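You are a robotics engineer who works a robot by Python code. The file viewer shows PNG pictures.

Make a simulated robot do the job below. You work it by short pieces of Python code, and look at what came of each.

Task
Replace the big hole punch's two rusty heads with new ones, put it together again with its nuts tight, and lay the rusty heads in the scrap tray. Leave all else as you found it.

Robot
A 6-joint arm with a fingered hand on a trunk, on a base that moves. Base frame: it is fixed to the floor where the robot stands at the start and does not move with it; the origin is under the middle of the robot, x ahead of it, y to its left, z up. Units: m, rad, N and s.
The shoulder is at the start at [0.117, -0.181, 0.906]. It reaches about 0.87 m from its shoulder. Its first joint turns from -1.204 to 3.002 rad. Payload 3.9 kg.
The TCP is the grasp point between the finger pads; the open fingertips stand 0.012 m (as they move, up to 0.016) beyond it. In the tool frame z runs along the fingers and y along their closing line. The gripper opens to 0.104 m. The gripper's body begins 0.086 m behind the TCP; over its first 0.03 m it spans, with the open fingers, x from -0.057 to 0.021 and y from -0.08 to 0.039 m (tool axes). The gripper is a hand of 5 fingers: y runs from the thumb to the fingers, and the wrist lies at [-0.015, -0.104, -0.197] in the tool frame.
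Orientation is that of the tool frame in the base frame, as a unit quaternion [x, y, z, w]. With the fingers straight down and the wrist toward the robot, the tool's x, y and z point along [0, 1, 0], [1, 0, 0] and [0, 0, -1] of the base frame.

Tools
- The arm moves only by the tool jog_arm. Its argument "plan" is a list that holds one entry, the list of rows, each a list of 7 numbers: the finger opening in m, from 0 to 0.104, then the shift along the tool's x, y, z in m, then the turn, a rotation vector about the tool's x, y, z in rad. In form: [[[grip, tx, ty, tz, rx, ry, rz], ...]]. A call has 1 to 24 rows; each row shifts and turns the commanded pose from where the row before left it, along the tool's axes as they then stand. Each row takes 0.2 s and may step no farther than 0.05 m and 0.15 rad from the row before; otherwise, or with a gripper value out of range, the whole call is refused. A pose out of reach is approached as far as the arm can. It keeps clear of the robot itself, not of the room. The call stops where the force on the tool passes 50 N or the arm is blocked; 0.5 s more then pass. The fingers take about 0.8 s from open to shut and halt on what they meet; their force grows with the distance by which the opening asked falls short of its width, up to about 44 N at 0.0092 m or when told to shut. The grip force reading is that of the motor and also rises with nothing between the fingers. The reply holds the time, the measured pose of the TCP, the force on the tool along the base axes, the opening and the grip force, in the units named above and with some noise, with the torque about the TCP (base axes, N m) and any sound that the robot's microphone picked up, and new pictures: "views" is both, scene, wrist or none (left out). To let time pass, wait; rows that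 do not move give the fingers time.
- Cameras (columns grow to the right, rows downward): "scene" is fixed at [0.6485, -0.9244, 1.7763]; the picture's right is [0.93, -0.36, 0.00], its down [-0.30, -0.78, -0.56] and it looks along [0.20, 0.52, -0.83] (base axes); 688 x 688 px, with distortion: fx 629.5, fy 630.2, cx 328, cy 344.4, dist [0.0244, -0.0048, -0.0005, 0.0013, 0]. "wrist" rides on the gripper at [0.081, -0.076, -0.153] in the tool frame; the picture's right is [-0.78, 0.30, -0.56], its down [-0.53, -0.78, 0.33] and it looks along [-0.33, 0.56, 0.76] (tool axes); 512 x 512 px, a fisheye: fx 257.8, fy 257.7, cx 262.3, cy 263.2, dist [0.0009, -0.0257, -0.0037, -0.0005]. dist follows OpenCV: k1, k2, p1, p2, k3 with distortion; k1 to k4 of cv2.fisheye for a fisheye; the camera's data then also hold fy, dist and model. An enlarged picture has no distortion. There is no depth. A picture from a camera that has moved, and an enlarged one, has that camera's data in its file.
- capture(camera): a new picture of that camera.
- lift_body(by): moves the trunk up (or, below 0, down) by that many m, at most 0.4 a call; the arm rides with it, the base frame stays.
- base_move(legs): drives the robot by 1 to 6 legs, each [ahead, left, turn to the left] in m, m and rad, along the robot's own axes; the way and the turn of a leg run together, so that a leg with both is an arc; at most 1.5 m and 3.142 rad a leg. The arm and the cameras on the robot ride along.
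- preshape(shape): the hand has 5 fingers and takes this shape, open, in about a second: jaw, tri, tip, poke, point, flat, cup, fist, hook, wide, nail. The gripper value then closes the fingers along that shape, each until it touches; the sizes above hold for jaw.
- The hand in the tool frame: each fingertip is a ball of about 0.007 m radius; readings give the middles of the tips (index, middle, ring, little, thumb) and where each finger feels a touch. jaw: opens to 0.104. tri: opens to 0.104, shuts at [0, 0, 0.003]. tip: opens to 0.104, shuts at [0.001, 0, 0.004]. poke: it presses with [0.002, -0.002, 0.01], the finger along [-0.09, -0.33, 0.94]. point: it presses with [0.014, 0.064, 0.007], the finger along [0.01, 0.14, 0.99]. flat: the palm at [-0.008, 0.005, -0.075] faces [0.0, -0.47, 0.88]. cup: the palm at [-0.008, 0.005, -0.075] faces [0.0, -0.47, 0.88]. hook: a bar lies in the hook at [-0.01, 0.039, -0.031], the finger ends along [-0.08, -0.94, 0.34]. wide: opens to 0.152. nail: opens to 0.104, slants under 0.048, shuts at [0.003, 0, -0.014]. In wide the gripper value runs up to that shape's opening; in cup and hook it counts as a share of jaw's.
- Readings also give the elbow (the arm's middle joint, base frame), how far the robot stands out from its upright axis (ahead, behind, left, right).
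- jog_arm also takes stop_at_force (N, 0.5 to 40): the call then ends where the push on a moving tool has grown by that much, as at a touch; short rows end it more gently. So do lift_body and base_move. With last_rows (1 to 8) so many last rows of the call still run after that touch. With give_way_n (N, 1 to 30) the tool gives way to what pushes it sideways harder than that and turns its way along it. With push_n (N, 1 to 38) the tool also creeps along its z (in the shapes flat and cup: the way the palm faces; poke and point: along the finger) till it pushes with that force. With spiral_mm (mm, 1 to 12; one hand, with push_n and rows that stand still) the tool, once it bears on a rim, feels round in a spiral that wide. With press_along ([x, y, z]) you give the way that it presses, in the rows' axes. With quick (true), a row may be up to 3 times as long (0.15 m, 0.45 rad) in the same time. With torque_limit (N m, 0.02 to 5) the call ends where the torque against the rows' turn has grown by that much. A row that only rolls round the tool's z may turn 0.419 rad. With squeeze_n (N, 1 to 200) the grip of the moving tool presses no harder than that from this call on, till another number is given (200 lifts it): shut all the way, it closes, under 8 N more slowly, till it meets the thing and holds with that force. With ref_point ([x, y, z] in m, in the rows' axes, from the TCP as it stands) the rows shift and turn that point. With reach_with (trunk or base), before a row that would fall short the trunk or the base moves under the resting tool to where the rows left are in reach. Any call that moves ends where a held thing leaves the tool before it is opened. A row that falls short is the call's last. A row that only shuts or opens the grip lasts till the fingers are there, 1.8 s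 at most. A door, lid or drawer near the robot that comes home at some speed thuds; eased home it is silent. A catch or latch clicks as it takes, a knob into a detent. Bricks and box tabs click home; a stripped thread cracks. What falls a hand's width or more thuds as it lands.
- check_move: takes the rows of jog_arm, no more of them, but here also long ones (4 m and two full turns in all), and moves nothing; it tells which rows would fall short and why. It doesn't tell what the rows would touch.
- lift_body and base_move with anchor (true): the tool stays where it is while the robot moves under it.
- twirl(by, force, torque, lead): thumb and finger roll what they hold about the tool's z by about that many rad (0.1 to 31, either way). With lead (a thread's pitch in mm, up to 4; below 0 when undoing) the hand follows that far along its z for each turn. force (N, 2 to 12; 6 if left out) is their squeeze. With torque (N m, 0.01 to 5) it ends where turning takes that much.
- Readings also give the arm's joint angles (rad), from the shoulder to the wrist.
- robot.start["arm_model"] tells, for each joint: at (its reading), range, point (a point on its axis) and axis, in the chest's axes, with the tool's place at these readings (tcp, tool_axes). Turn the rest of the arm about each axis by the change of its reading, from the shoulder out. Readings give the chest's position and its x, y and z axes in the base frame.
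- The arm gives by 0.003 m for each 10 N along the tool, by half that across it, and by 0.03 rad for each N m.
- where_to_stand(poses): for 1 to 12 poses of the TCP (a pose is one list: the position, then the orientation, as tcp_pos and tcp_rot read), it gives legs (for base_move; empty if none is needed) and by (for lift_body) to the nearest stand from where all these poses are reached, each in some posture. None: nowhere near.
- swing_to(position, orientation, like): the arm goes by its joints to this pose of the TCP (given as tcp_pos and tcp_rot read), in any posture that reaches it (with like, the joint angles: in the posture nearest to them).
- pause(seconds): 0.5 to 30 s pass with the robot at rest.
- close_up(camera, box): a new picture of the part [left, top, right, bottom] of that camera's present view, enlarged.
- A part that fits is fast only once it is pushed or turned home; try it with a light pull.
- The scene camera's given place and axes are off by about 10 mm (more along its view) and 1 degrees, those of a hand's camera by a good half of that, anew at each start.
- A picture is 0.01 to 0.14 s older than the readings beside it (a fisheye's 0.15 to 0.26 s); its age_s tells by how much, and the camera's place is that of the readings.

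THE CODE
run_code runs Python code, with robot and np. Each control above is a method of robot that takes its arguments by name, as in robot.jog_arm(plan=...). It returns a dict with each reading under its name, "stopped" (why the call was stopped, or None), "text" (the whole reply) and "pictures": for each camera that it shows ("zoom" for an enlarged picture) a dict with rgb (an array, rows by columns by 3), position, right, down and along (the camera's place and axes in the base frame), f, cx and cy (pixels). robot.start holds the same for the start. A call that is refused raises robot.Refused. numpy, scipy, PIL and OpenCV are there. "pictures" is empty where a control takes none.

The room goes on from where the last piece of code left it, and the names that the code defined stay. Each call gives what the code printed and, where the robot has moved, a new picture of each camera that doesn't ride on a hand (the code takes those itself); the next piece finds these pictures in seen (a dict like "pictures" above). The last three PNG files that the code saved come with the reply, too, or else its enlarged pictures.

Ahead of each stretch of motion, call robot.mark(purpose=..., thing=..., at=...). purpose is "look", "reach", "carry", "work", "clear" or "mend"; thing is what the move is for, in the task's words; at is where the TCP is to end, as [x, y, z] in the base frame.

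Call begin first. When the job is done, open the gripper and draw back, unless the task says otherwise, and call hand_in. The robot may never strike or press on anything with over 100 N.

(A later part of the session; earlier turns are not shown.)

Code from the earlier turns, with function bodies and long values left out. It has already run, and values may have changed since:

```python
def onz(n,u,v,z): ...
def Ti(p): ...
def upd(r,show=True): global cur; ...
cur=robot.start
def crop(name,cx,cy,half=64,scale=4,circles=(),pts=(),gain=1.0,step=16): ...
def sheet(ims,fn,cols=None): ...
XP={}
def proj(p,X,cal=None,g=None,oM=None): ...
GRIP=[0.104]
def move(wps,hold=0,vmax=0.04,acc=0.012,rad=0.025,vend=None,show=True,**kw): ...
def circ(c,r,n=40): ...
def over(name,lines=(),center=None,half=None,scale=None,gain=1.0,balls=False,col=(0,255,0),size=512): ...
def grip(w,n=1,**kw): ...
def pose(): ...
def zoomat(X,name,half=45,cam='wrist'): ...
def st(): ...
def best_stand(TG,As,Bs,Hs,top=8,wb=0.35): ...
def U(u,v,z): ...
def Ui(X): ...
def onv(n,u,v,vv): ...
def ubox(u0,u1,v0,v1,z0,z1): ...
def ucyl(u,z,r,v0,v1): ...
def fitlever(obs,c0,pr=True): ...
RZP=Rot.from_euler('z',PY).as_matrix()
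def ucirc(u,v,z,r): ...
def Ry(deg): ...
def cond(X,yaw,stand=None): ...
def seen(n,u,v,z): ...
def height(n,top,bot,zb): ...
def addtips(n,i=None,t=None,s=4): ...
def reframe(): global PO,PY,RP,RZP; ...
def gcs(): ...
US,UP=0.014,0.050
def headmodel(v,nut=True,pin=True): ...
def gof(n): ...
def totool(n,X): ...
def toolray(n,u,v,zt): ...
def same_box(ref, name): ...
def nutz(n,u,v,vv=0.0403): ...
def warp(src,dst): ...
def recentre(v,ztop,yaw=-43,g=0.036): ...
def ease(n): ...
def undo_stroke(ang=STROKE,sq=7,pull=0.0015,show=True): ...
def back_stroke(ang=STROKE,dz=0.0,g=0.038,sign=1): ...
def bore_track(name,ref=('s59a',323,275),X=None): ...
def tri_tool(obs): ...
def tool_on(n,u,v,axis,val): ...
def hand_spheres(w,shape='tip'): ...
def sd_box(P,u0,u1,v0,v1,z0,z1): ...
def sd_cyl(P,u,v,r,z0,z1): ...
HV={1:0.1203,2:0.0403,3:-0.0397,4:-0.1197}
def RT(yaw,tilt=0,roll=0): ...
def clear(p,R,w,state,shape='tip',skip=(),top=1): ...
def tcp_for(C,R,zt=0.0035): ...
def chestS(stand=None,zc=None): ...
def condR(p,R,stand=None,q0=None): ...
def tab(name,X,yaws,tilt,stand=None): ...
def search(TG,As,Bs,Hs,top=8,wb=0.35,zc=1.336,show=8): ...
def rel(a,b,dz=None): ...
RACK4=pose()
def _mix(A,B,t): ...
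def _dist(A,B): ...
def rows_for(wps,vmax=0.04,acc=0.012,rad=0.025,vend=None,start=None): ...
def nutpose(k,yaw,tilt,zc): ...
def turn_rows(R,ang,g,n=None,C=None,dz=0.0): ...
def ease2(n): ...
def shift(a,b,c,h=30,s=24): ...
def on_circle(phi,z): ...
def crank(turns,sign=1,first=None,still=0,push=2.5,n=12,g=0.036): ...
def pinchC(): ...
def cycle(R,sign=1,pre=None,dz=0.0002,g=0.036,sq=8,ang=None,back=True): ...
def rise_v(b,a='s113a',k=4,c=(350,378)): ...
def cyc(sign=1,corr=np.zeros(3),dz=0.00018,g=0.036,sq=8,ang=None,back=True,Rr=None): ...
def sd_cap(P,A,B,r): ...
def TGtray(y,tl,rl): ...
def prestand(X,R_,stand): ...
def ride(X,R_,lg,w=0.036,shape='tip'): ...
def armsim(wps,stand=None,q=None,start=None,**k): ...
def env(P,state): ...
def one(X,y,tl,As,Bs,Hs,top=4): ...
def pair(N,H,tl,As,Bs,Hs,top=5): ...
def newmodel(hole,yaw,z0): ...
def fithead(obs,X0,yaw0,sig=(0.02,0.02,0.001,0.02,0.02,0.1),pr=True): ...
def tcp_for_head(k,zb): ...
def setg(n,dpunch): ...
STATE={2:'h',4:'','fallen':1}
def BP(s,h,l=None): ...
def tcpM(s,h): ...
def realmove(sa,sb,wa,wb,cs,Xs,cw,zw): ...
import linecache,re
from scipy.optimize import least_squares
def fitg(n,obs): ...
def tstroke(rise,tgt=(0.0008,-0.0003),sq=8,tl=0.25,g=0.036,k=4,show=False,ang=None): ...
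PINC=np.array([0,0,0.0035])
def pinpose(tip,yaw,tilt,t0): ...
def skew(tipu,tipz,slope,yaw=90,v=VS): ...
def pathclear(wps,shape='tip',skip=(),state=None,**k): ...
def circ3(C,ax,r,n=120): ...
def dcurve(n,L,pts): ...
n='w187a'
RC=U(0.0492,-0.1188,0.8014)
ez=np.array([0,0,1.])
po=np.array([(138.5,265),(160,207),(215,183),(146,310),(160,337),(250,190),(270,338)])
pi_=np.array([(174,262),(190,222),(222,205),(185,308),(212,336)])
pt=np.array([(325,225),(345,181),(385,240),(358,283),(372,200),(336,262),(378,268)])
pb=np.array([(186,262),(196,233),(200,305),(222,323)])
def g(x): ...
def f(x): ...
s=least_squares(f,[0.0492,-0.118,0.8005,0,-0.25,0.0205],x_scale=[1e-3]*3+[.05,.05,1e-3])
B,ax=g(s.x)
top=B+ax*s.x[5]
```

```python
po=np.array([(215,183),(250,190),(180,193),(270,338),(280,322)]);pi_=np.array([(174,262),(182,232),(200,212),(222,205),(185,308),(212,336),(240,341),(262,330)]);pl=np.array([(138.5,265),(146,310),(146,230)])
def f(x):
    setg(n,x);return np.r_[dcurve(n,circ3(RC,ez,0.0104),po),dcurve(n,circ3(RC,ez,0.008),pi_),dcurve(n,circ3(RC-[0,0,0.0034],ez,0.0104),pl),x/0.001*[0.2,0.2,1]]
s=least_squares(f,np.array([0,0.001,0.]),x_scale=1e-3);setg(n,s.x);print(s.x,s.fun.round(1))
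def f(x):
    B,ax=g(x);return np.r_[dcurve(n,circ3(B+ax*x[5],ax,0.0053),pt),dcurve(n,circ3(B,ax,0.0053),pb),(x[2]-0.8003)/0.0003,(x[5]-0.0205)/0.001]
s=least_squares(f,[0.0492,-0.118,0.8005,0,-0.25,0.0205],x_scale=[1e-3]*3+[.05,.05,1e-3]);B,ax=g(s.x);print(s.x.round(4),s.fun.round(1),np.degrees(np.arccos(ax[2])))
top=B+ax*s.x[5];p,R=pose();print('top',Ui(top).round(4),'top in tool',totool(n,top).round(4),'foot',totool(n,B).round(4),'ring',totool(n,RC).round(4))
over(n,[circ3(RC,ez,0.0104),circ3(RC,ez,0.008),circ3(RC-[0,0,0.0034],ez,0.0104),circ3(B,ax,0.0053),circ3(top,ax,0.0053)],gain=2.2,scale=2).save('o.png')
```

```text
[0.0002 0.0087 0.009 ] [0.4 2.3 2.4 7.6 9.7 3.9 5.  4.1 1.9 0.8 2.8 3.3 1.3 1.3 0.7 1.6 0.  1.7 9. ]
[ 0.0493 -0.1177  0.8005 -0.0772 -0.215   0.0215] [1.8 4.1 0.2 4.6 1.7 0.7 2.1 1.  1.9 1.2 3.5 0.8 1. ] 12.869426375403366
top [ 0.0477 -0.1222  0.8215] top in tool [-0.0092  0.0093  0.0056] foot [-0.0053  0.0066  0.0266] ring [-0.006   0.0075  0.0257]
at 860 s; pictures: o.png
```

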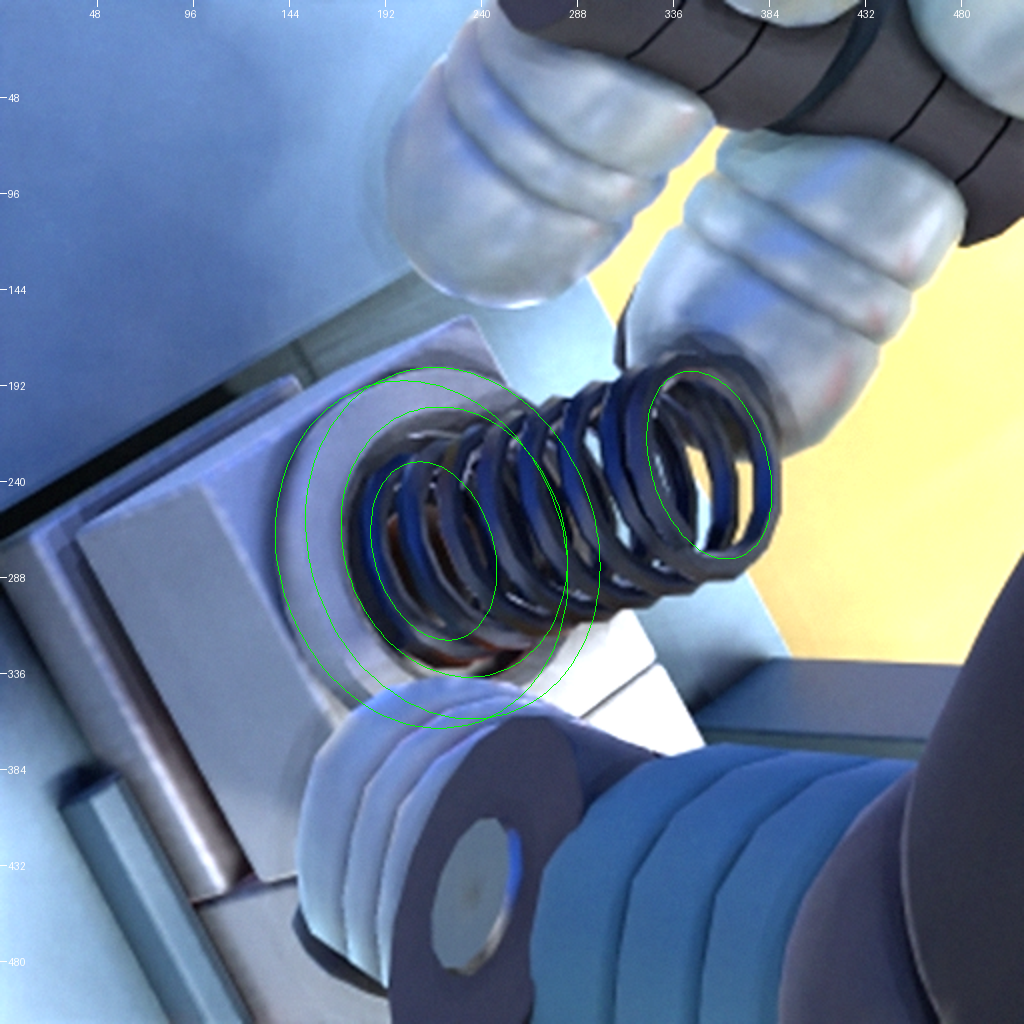

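```python
robot.mark(purpose='mend',thing='spring of the fourth head',at=[float(x) for x in pose()[0]+RZP@np.array([0,-0.0015,-0.0032])])
r=grip(0.0,squeeze_n=4);print(cur['fingertips'])
zoomat(U(UP,HV[4],0.81),'w188a',half=45);zoomat(U(UP,HV[4],0.81),'s188a',half=30,cam='scene')
sheet([crop('w185a',250,270,110,3,gain=2),crop('w188a',250,270,110,3,gain=2)],'o.png')
```

```text
t 861.8 stopped None | tcp [ 0.8579 -0.2321  0.8186] tab [ 0.7273 -0.5107  0.8186] yaw -53.1 z [-0.003  0.001 -1.   ] | F [0.2, 1.2, -0.1] T [-0.03, 0.02, 0.02] | grip 0.006 3.1 | q [0.237, 0.738, 0.0, 0.841, 0.244, -0.777, 0.89]
   > mean force: [0.38, -0.15, 0.01]
   > touch: [[0.0047, 0.004, 0.0039], [-0.0048, 0.0063, 0.0025], -, -, [0.0006, -0.0042, 0.0027]]
   > joints allow a turn about the tool's z of: [0.524, -0.524]
[[0.0093, 0.008, 0.0036], [-0.0088, 0.0092, 0.0029], [-0.0255, -0.007, -0.0595], [-0.0359, -0.0066, -0.0659], [0.0004, -0.0093, 0.0033]]
at 862 s; pictures: scene, w188a.png, s188a.png, o.png
```

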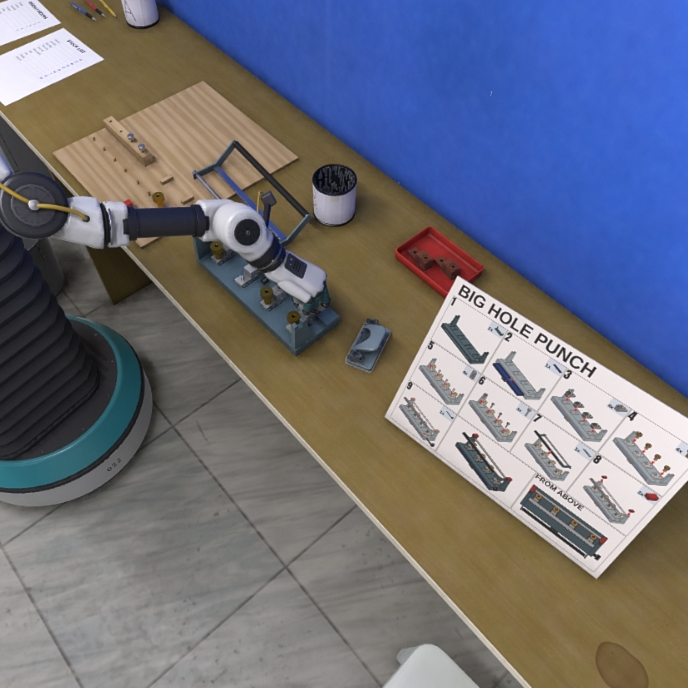

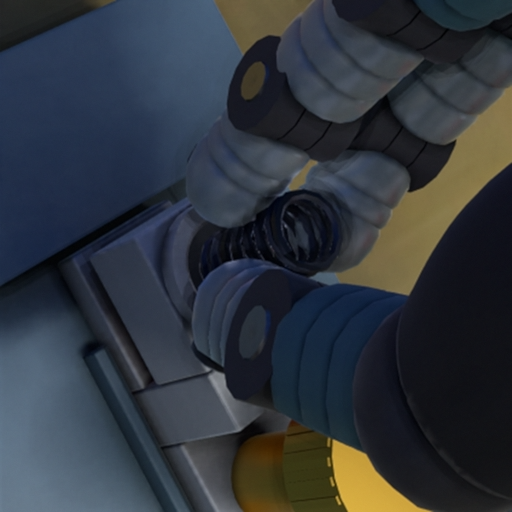

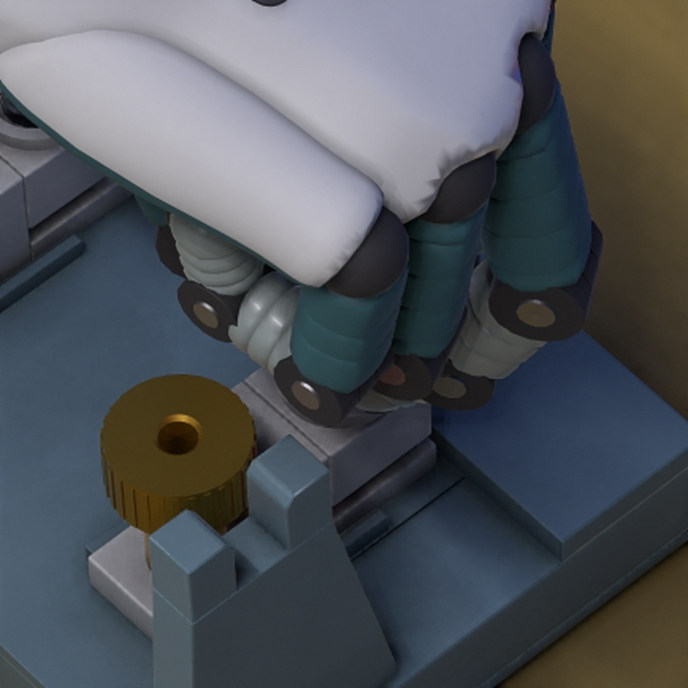

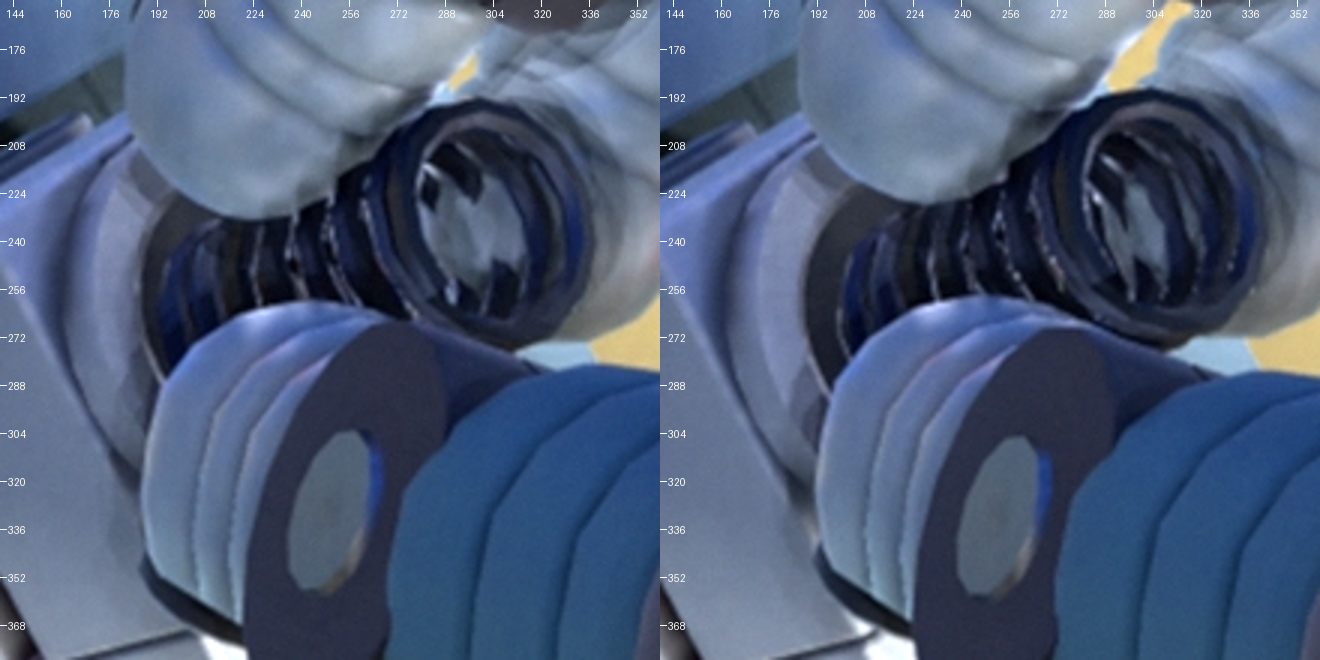

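```python
p,R=pose()
q=p+RZP@np.array([-0.0002,-0.001,0])
r=move([(q+[0,0,-0.0006],R),(q+[0,0,-0.0047],R)],hold=3,vmax=0.0012,acc=0.0012,rad=0.0005,stop_at_force=2.8);st()
zoomat(U(UP,HV[4],0.81),'w189a',half=45);zoomat(U(UP,HV[4],0.81),'s189a',half=30,cam='scene')
x=realmove('s188a','s189a','w188a','w189a',(500,160),onz('s188a',500,160,0.89),(140,385,290,230),0.79)
sheet([crop('w188a',250,270,110,3,gain=2),crop('w189a',250,270,110,3,gain=2)],'o.png')
```

```text
t 863.5 stopped None | tcp [ 0.8564 -0.2315  0.8149] tab [ 0.7261 -0.5097  0.8149] yaw -53.1 z [-0.003  0.001 -1.   ] | F [1.0, -0.9, 2.3] T [0.01, -0.01, -0.01] | grip 0.006 3.4 | q [0.25, 0.731, 0.0, 0.815, 0.239, -0.761, 0.883]
   > mean force: [0.07, -0.56, 1.74]
   > touch: [[0.0043, 0.0039, 0.0041], [-0.0046, 0.0061, 0.0036], -, -, [0.0002, -0.0045, 0.0028]]
   > joints allow a turn about the tool's z of: [0.524, -0.524]
pose [ 0.7259 -0.5098  0.8146] yaw -53.25 z [-0.0025  0.0043 -1.    ] d [-0.1 -0.7 -0.7] tips [[0.0093, 0.008, 0.0036], [0.0004, -0.0093, 0.0033]]
real move [-0.44 -0.67 -3.15] res [-0.   0.3 -0.4  0.1] q 1.0 0.73 0.98
at 864 s; pictures: scene, w189a.png, s189a.png, o.png
```

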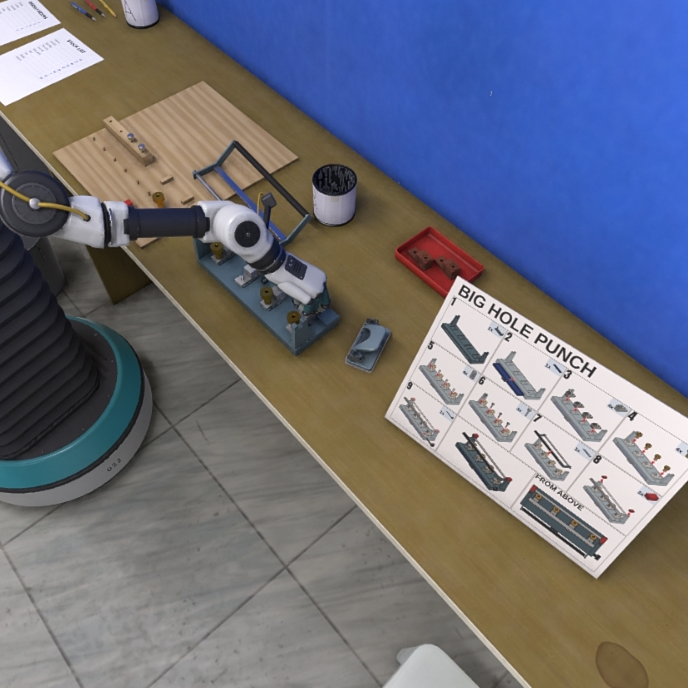

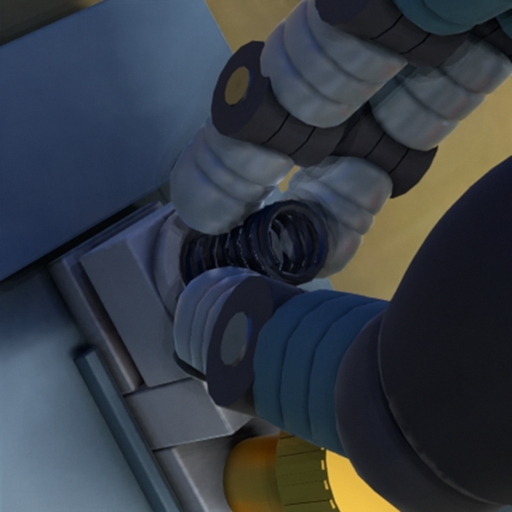

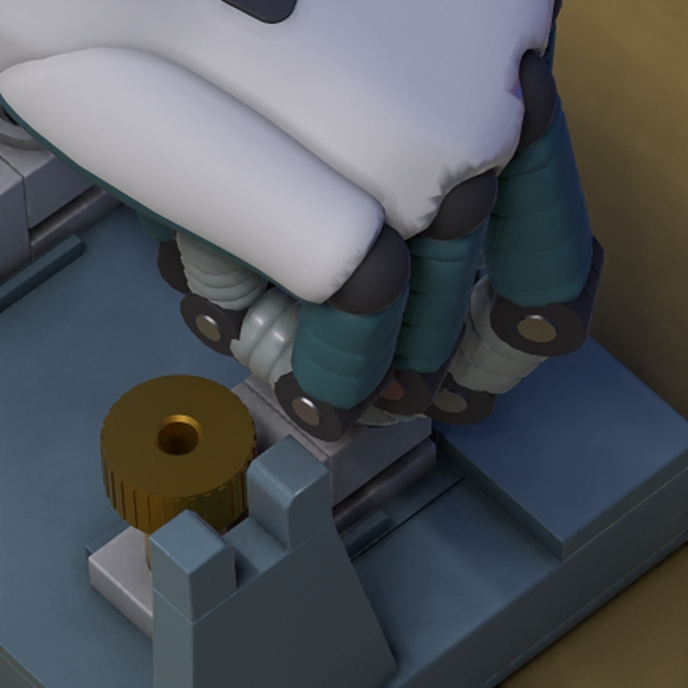

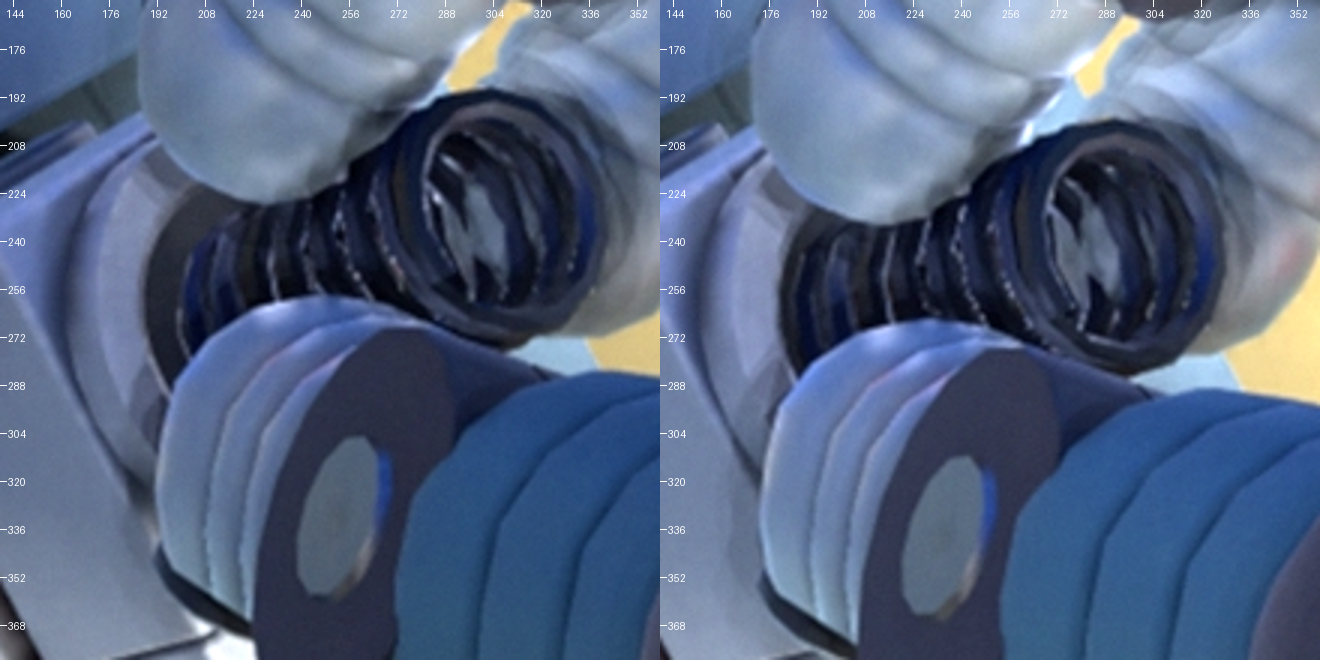

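```python
robot.mark(purpose='clear',thing='spring of the fourth head',at=[float(x) for x in pose()[0]+[0,0,0.065]])
r=grip(0.019)
zoomat(U(UP,HV[4],0.81),'w190a',half=45)
p,R=pose();fitg('w190a',[(RC,217,263)])
over('w190a',ucirc(0.0492,-0.1188,0.8014,0.008)+ucirc(0.0492,-0.1188,0.8195,0.006)+ucirc(0.0492,-0.1188,0.798,0.006),gain=2,center=(250,260),half=110,scale=4).save('o.png')
```

```text
t 864.9 stopped None | tcp [ 0.8568 -0.2314  0.813 ] tab [ 0.7265 -0.5097  0.813 ] yaw -53.1 z [-0.003  0.001 -1.   ] | F [0.4, 0.1, -0.2] T [0.0, -0.01, -0.01] | grip 0.0195 0.0 | q [0.255, 0.73, 0.0, 0.808, 0.236, -0.757, 0.88]
   > mean force: [0.29, -0.19, 0.75]
   > joints allow a turn about the tool's z of: [0.524, -0.524]
cam shift mm [-1.  -0.4  0.5] res [0. 0.]
at 865 s; pictures: scene, w190a.png, o.png
```

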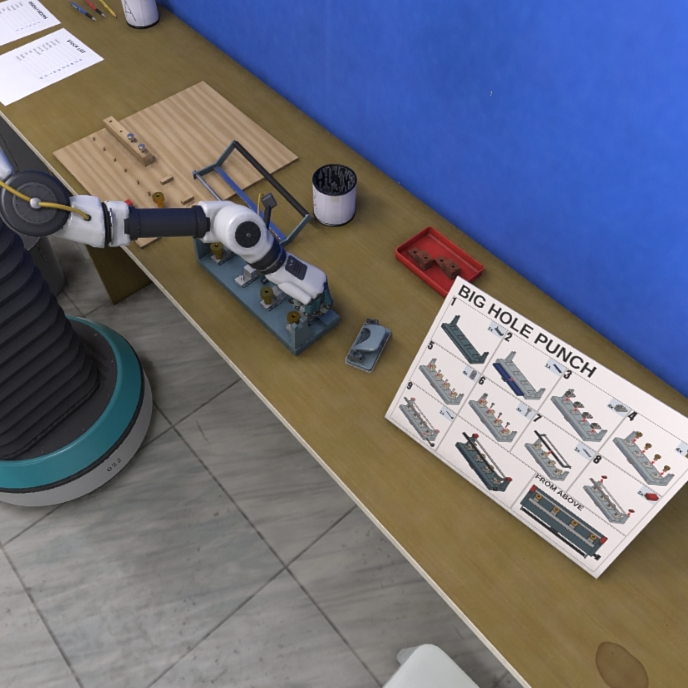

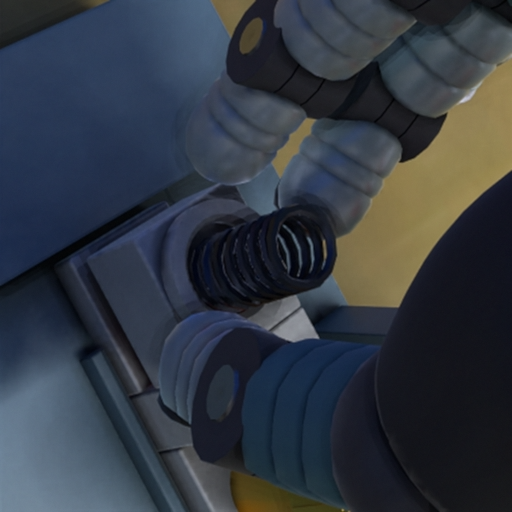

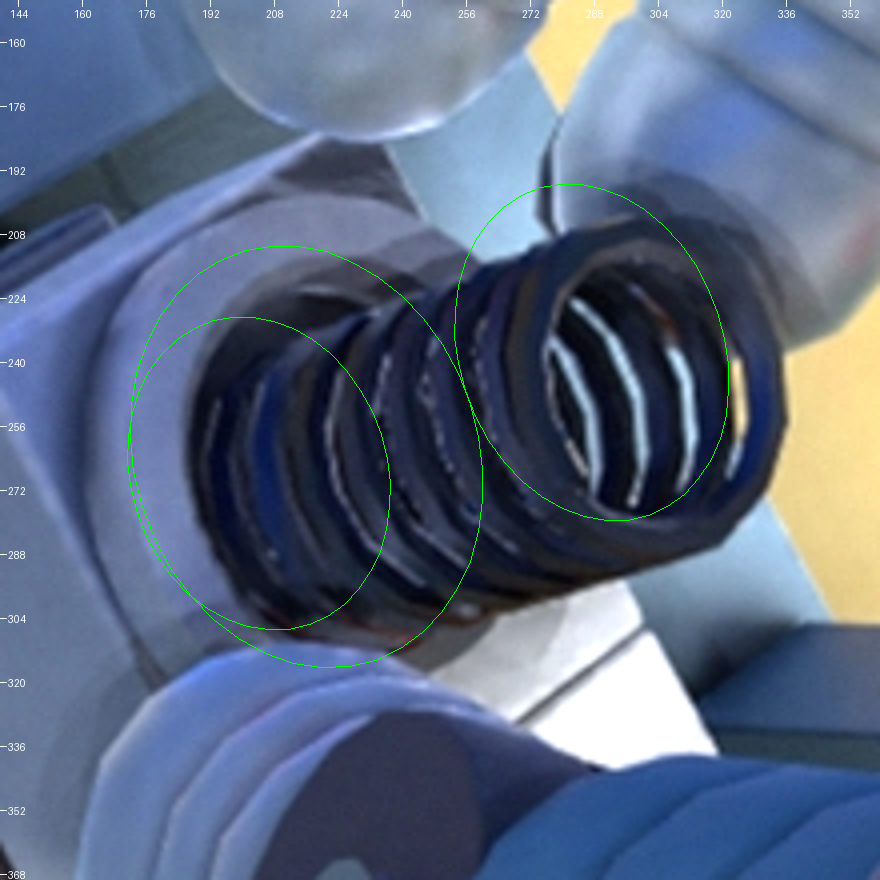

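```python
p,R=pose()
w=[(p+[0,0,0.062],R,0.019),(U(0.05,-0.045,0.892),Ry(-30),0.019)]
r=move(w,vmax=0.03,acc=0.007)
STATE[4]='hns'
zoomat(U(UP,HV[4],0.81),'w191a',half=35);zoomat(U(UP,HV[4],0.81),'s191a',half=24,cam='scene')
L=ucirc(0.0492,-0.1188,0.8014,0.008)+ucirc(0.0492,-0.1188,0.8195,0.006)
sheet([over('w191a',L,gain=2,center=U(UP,HV[4],0.81),half=128,scale=3),over('s191a',L,gain=1.8,center=U(UP,HV[4],0.81),half=128,scale=3)],'o.png')
```

```text
t 867.3 stopped None | tcp [ 0.8309 -0.1652  0.8928] tab [ 0.7248 -0.4386  0.8928] yaw -30.2 z [ 0.004 -0.005 -1.   ] | F [0.4, -0.4, -1.0] T [-0.03, 0.01, 0.04] | grip 0.0195 0.0 | q [-0.162, 0.983, 0.0, 1.459, 0.515, -0.848, 0.834]
   > joints allow a turn about the tool's z of: [1.745, -1.222]
at 867 s; pictures: scene, w191a.png, s191a.png, o.png
```

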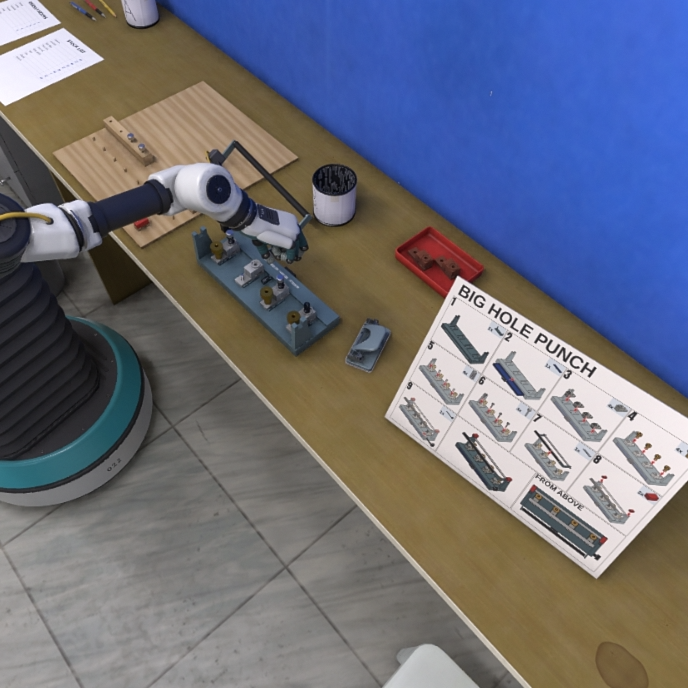

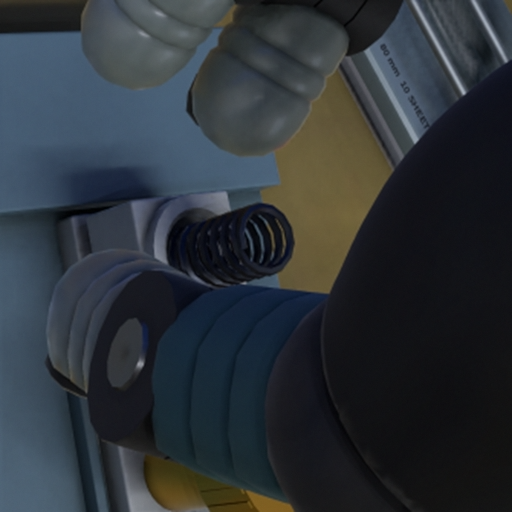

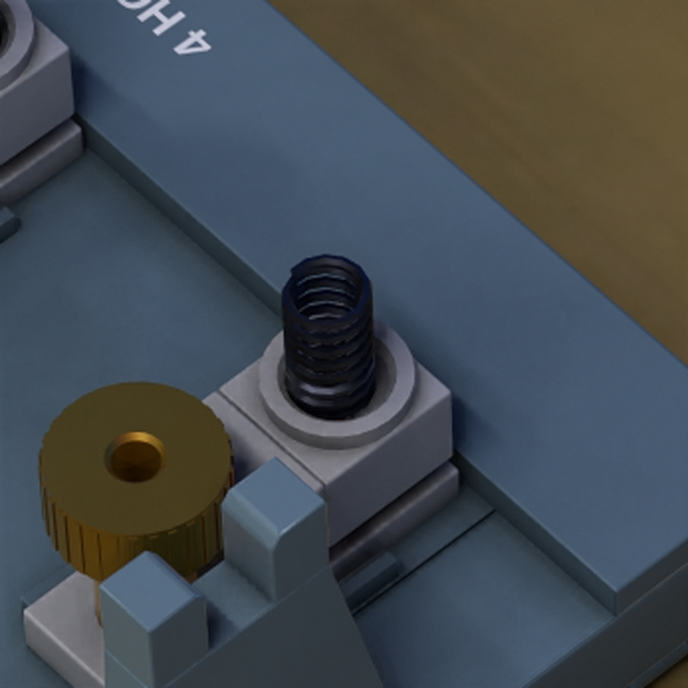

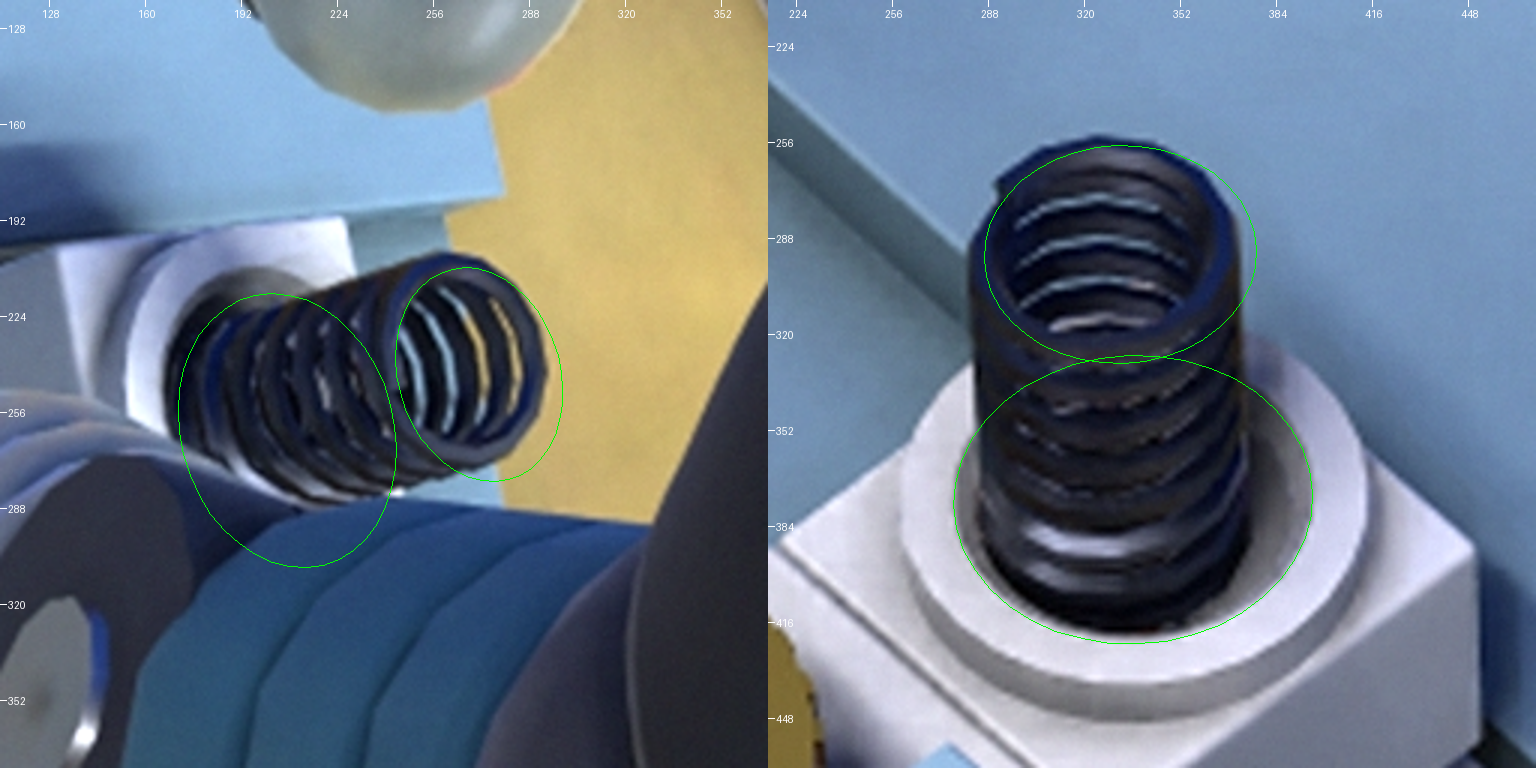

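```python
SPR4=Ui(onz('s191a',327,291,0.820));print(SPR4.round(4))
RK=RT(72,-20);PC4=np.r_[XP['hole4'][:2],0.7971]
print(Ti(RACK4[0]+RACK4[1]@PINC).round(4),Ti(PC4).round(4))
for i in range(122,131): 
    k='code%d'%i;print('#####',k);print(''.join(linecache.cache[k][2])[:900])
```

```text
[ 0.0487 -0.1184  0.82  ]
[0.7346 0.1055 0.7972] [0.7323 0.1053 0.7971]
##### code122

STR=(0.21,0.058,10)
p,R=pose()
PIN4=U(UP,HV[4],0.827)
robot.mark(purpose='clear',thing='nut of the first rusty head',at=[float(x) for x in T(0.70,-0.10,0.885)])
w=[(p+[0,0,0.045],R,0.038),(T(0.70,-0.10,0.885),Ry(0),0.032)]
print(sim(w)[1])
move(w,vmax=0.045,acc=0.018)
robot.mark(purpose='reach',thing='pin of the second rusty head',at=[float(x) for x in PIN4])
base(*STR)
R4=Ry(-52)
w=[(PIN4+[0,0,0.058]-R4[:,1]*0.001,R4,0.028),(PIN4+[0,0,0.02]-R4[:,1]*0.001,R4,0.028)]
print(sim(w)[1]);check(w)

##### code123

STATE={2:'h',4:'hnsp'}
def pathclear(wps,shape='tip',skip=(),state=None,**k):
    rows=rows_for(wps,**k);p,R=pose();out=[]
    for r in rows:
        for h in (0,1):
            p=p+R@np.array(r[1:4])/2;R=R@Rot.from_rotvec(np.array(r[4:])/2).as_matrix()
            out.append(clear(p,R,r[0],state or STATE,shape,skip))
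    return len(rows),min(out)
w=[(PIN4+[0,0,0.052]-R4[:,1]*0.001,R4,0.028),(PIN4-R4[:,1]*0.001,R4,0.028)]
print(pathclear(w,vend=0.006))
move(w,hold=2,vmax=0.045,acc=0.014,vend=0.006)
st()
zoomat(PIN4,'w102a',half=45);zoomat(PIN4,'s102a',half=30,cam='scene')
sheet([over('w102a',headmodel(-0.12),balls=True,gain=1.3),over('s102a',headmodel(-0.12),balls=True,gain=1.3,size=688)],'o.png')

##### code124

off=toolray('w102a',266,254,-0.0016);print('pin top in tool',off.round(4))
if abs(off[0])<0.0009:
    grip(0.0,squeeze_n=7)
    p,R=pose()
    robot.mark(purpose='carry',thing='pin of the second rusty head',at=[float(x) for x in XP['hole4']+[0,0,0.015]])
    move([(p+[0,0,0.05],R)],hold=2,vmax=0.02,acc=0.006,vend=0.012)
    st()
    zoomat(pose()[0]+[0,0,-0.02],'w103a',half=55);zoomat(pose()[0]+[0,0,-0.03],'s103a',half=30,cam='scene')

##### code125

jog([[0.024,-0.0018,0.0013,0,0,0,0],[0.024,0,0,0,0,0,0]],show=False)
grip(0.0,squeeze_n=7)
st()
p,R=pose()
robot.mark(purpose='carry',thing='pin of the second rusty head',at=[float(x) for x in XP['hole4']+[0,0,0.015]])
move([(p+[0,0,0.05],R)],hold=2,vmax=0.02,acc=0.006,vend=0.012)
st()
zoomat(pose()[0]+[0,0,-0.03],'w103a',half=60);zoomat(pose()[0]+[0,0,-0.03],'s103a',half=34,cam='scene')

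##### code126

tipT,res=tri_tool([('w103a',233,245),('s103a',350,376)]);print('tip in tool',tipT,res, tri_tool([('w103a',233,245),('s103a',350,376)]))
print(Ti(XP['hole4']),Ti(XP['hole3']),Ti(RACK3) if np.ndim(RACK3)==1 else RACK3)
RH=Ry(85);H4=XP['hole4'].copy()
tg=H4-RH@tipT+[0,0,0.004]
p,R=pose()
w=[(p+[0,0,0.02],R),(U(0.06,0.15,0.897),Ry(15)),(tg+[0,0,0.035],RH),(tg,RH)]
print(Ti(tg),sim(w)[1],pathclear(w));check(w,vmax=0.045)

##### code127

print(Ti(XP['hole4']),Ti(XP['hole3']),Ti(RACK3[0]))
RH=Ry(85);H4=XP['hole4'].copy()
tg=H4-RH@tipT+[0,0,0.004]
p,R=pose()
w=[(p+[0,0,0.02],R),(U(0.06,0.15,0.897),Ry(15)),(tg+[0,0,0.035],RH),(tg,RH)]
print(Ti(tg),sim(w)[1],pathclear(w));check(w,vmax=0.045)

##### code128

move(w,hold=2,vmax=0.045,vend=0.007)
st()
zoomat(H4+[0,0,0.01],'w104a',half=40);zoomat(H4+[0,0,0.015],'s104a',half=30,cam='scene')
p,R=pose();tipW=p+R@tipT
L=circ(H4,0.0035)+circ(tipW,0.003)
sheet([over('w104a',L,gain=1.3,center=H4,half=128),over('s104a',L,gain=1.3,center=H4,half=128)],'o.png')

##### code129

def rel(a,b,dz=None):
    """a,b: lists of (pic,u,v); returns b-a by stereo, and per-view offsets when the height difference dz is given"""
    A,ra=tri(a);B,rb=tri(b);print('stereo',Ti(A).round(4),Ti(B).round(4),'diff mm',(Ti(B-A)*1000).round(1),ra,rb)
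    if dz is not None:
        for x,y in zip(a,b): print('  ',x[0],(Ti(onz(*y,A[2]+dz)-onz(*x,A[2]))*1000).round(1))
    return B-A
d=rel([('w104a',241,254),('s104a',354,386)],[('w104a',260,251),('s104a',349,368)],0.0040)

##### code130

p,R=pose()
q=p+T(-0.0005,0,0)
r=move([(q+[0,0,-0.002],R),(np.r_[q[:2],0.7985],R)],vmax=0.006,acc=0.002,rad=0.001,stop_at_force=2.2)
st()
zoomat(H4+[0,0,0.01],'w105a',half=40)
at 867 s; pictures: none, as the robot has not moved
```

```python
PC4=np.r_[(0.5*(RACK4[0]+RACK4[1]@PINC)+0.5*XP['hole4'])[:2],0.7975]
X4=PC4-RK@PINC
robot.mark(purpose='reach',thing='pin of the fourth head',at=[float(x) for x in X4])
upd(robot.preshape(shape='tip'),False);GRIP[0]=0.104
w=[(U(0.055,0.17,0.893),RT(20,-8),0.028),(X4+[0,0,0.065],RK,0.026),(X4+[0,0,0.018],RK,0.026)]
print(pathclear(w,'tip',vend=0.006));armsim(w)
r=move(w,hold=2,vmax=0.044,acc=0.012,vend=0.006,squeeze_n=8);st()
zoomat(PC4+[0,0,0.008],'w192a',half=45);zoomat(PC4+[0,0,0.008],'s192a',half=30,cam='scene')
p,R=pose();L=circ(np.r_[(p+R@PINC)[:2],0.802],0.0075)
sheet([over('w192a',L,gain=1.3,balls=True),over('s192a',L,center=(344,344),half=256,scale=1,balls=True)],'o.png')
```

```text
(19, (10.5, 'rackpin4', 'thumb'))
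rows 19 sheet 0.380 sv 0.059 body 0.20 dq 0.16 lowest joint 0.958 [ 0.57 -0.02  0.    0.99  0.71 -1.52 -0.98]
t 872.7 stopped None | tcp [0.6556 0.3512 0.8204] tab [0.7361 0.1066 0.8204] yaw 71.9 z [-0.344 -0.01  -0.939] | F [0.1, 0.2, -0.7] T [-0.02, -0.01, 0.01] | grip 0.0241 0.1 | q [0.559, -0.014, 0.0, 1.026, 0.709, -1.536, -0.967]
   > mean force: [0.22, 0.07, -0.28]
   > joints allow a turn about the tool's z of: [0.698, -0.349]
pose [0.736  0.1074 0.8203] yaw 71.92 z [-0.3268  0.1064 -0.9391] d [ 0.3  1.7 -1.2] tips [[-0.0003, 0.0198, 0.0041], [-0.0002, -0.0208, 0.0029]]
at 873 s; pictures: scene, w192a.png, s192a.png, o.png
```

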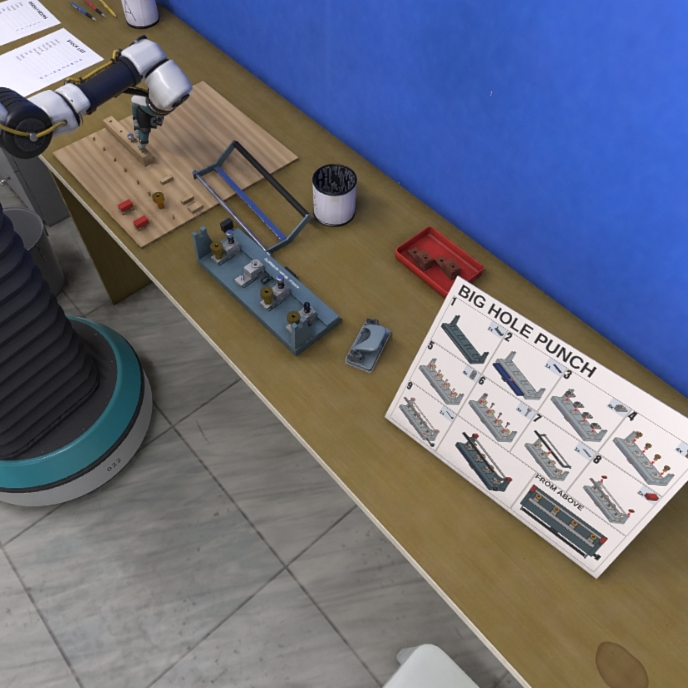

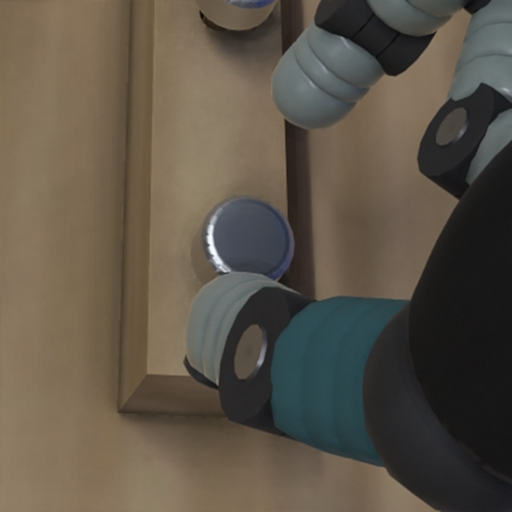

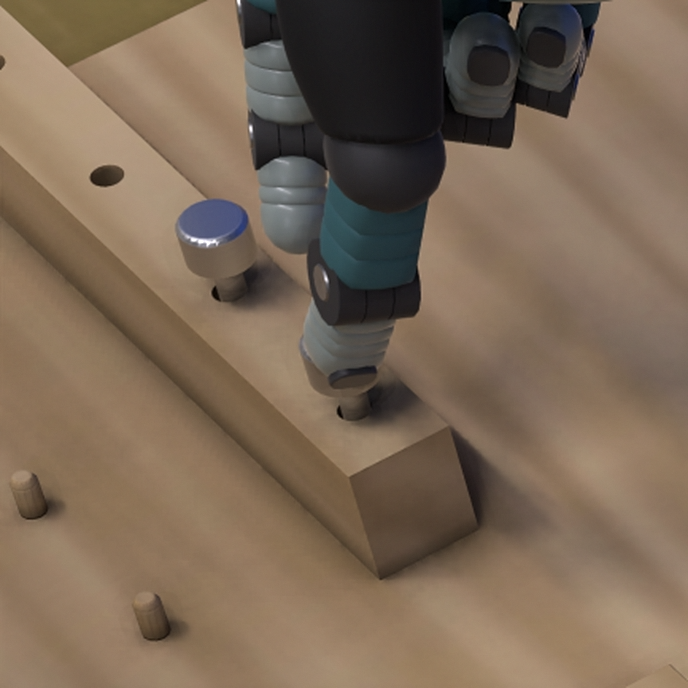

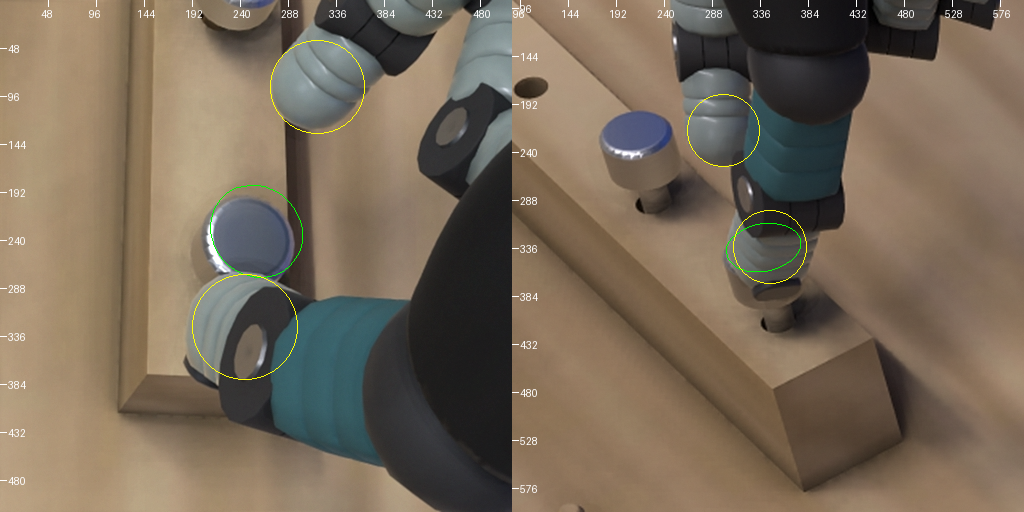

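```python
Xc=onz('w192a',250,240.5,0.802);print(Ti(Xc).round(4))
X4=np.r_[Xc[:2],0.7977]-RK@np.array([0,-0.0003,0.0035])
r=move([(X4+[0,0,0.011],RK,0.025),(X4,RK,0.025)],hold=2,vmax=0.006,acc=0.003,stop_at_force=3.5);st()
zoomat(PC4,'w193a',half=45);zoomat(PC4,'s193a',half=30,cam='scene')
p,R=pose();print(Ti(p+R@PINC).round(4));L=circ(np.r_[(p+R@PINC)[:2],0.802],0.0075)
sheet([over('w193a',L,gain=1.3,balls=True),over('s193a',L,center=(344,344),half=256,scale=1,balls=True)],'o.png')
```

```text
[0.7338 0.106  0.802 ]
t 874.3 stopped None | tcp [0.6546 0.3493 0.7998] tab [0.7345 0.1051 0.7998] yaw 71.9 z [-0.342 -0.008 -0.939] | F [0.1, 0.0, -0.2] T [0.02, 0.02, 0.03] | grip 0.024 0.1 | q [0.576, -0.012, 0.0, 0.93, 0.714, -1.477, -1.019]
   > mean force: [-0.12, -0.31, -0.29]
   > joints allow a turn about the tool's z of: [0.698, -0.175]
pose [0.7345 0.106  0.8002] yaw 71.88 z [-0.3274  0.1081 -0.9387] d [-0.3  2.4 -0.4] tips [[-0.0003, 0.0198, 0.0041], [-0.0002, -0.0208, 0.0029]]
[0.7334 0.1064 0.7969]
at 874 s; pictures: scene, w193a.png, s193a.png, o.png
```

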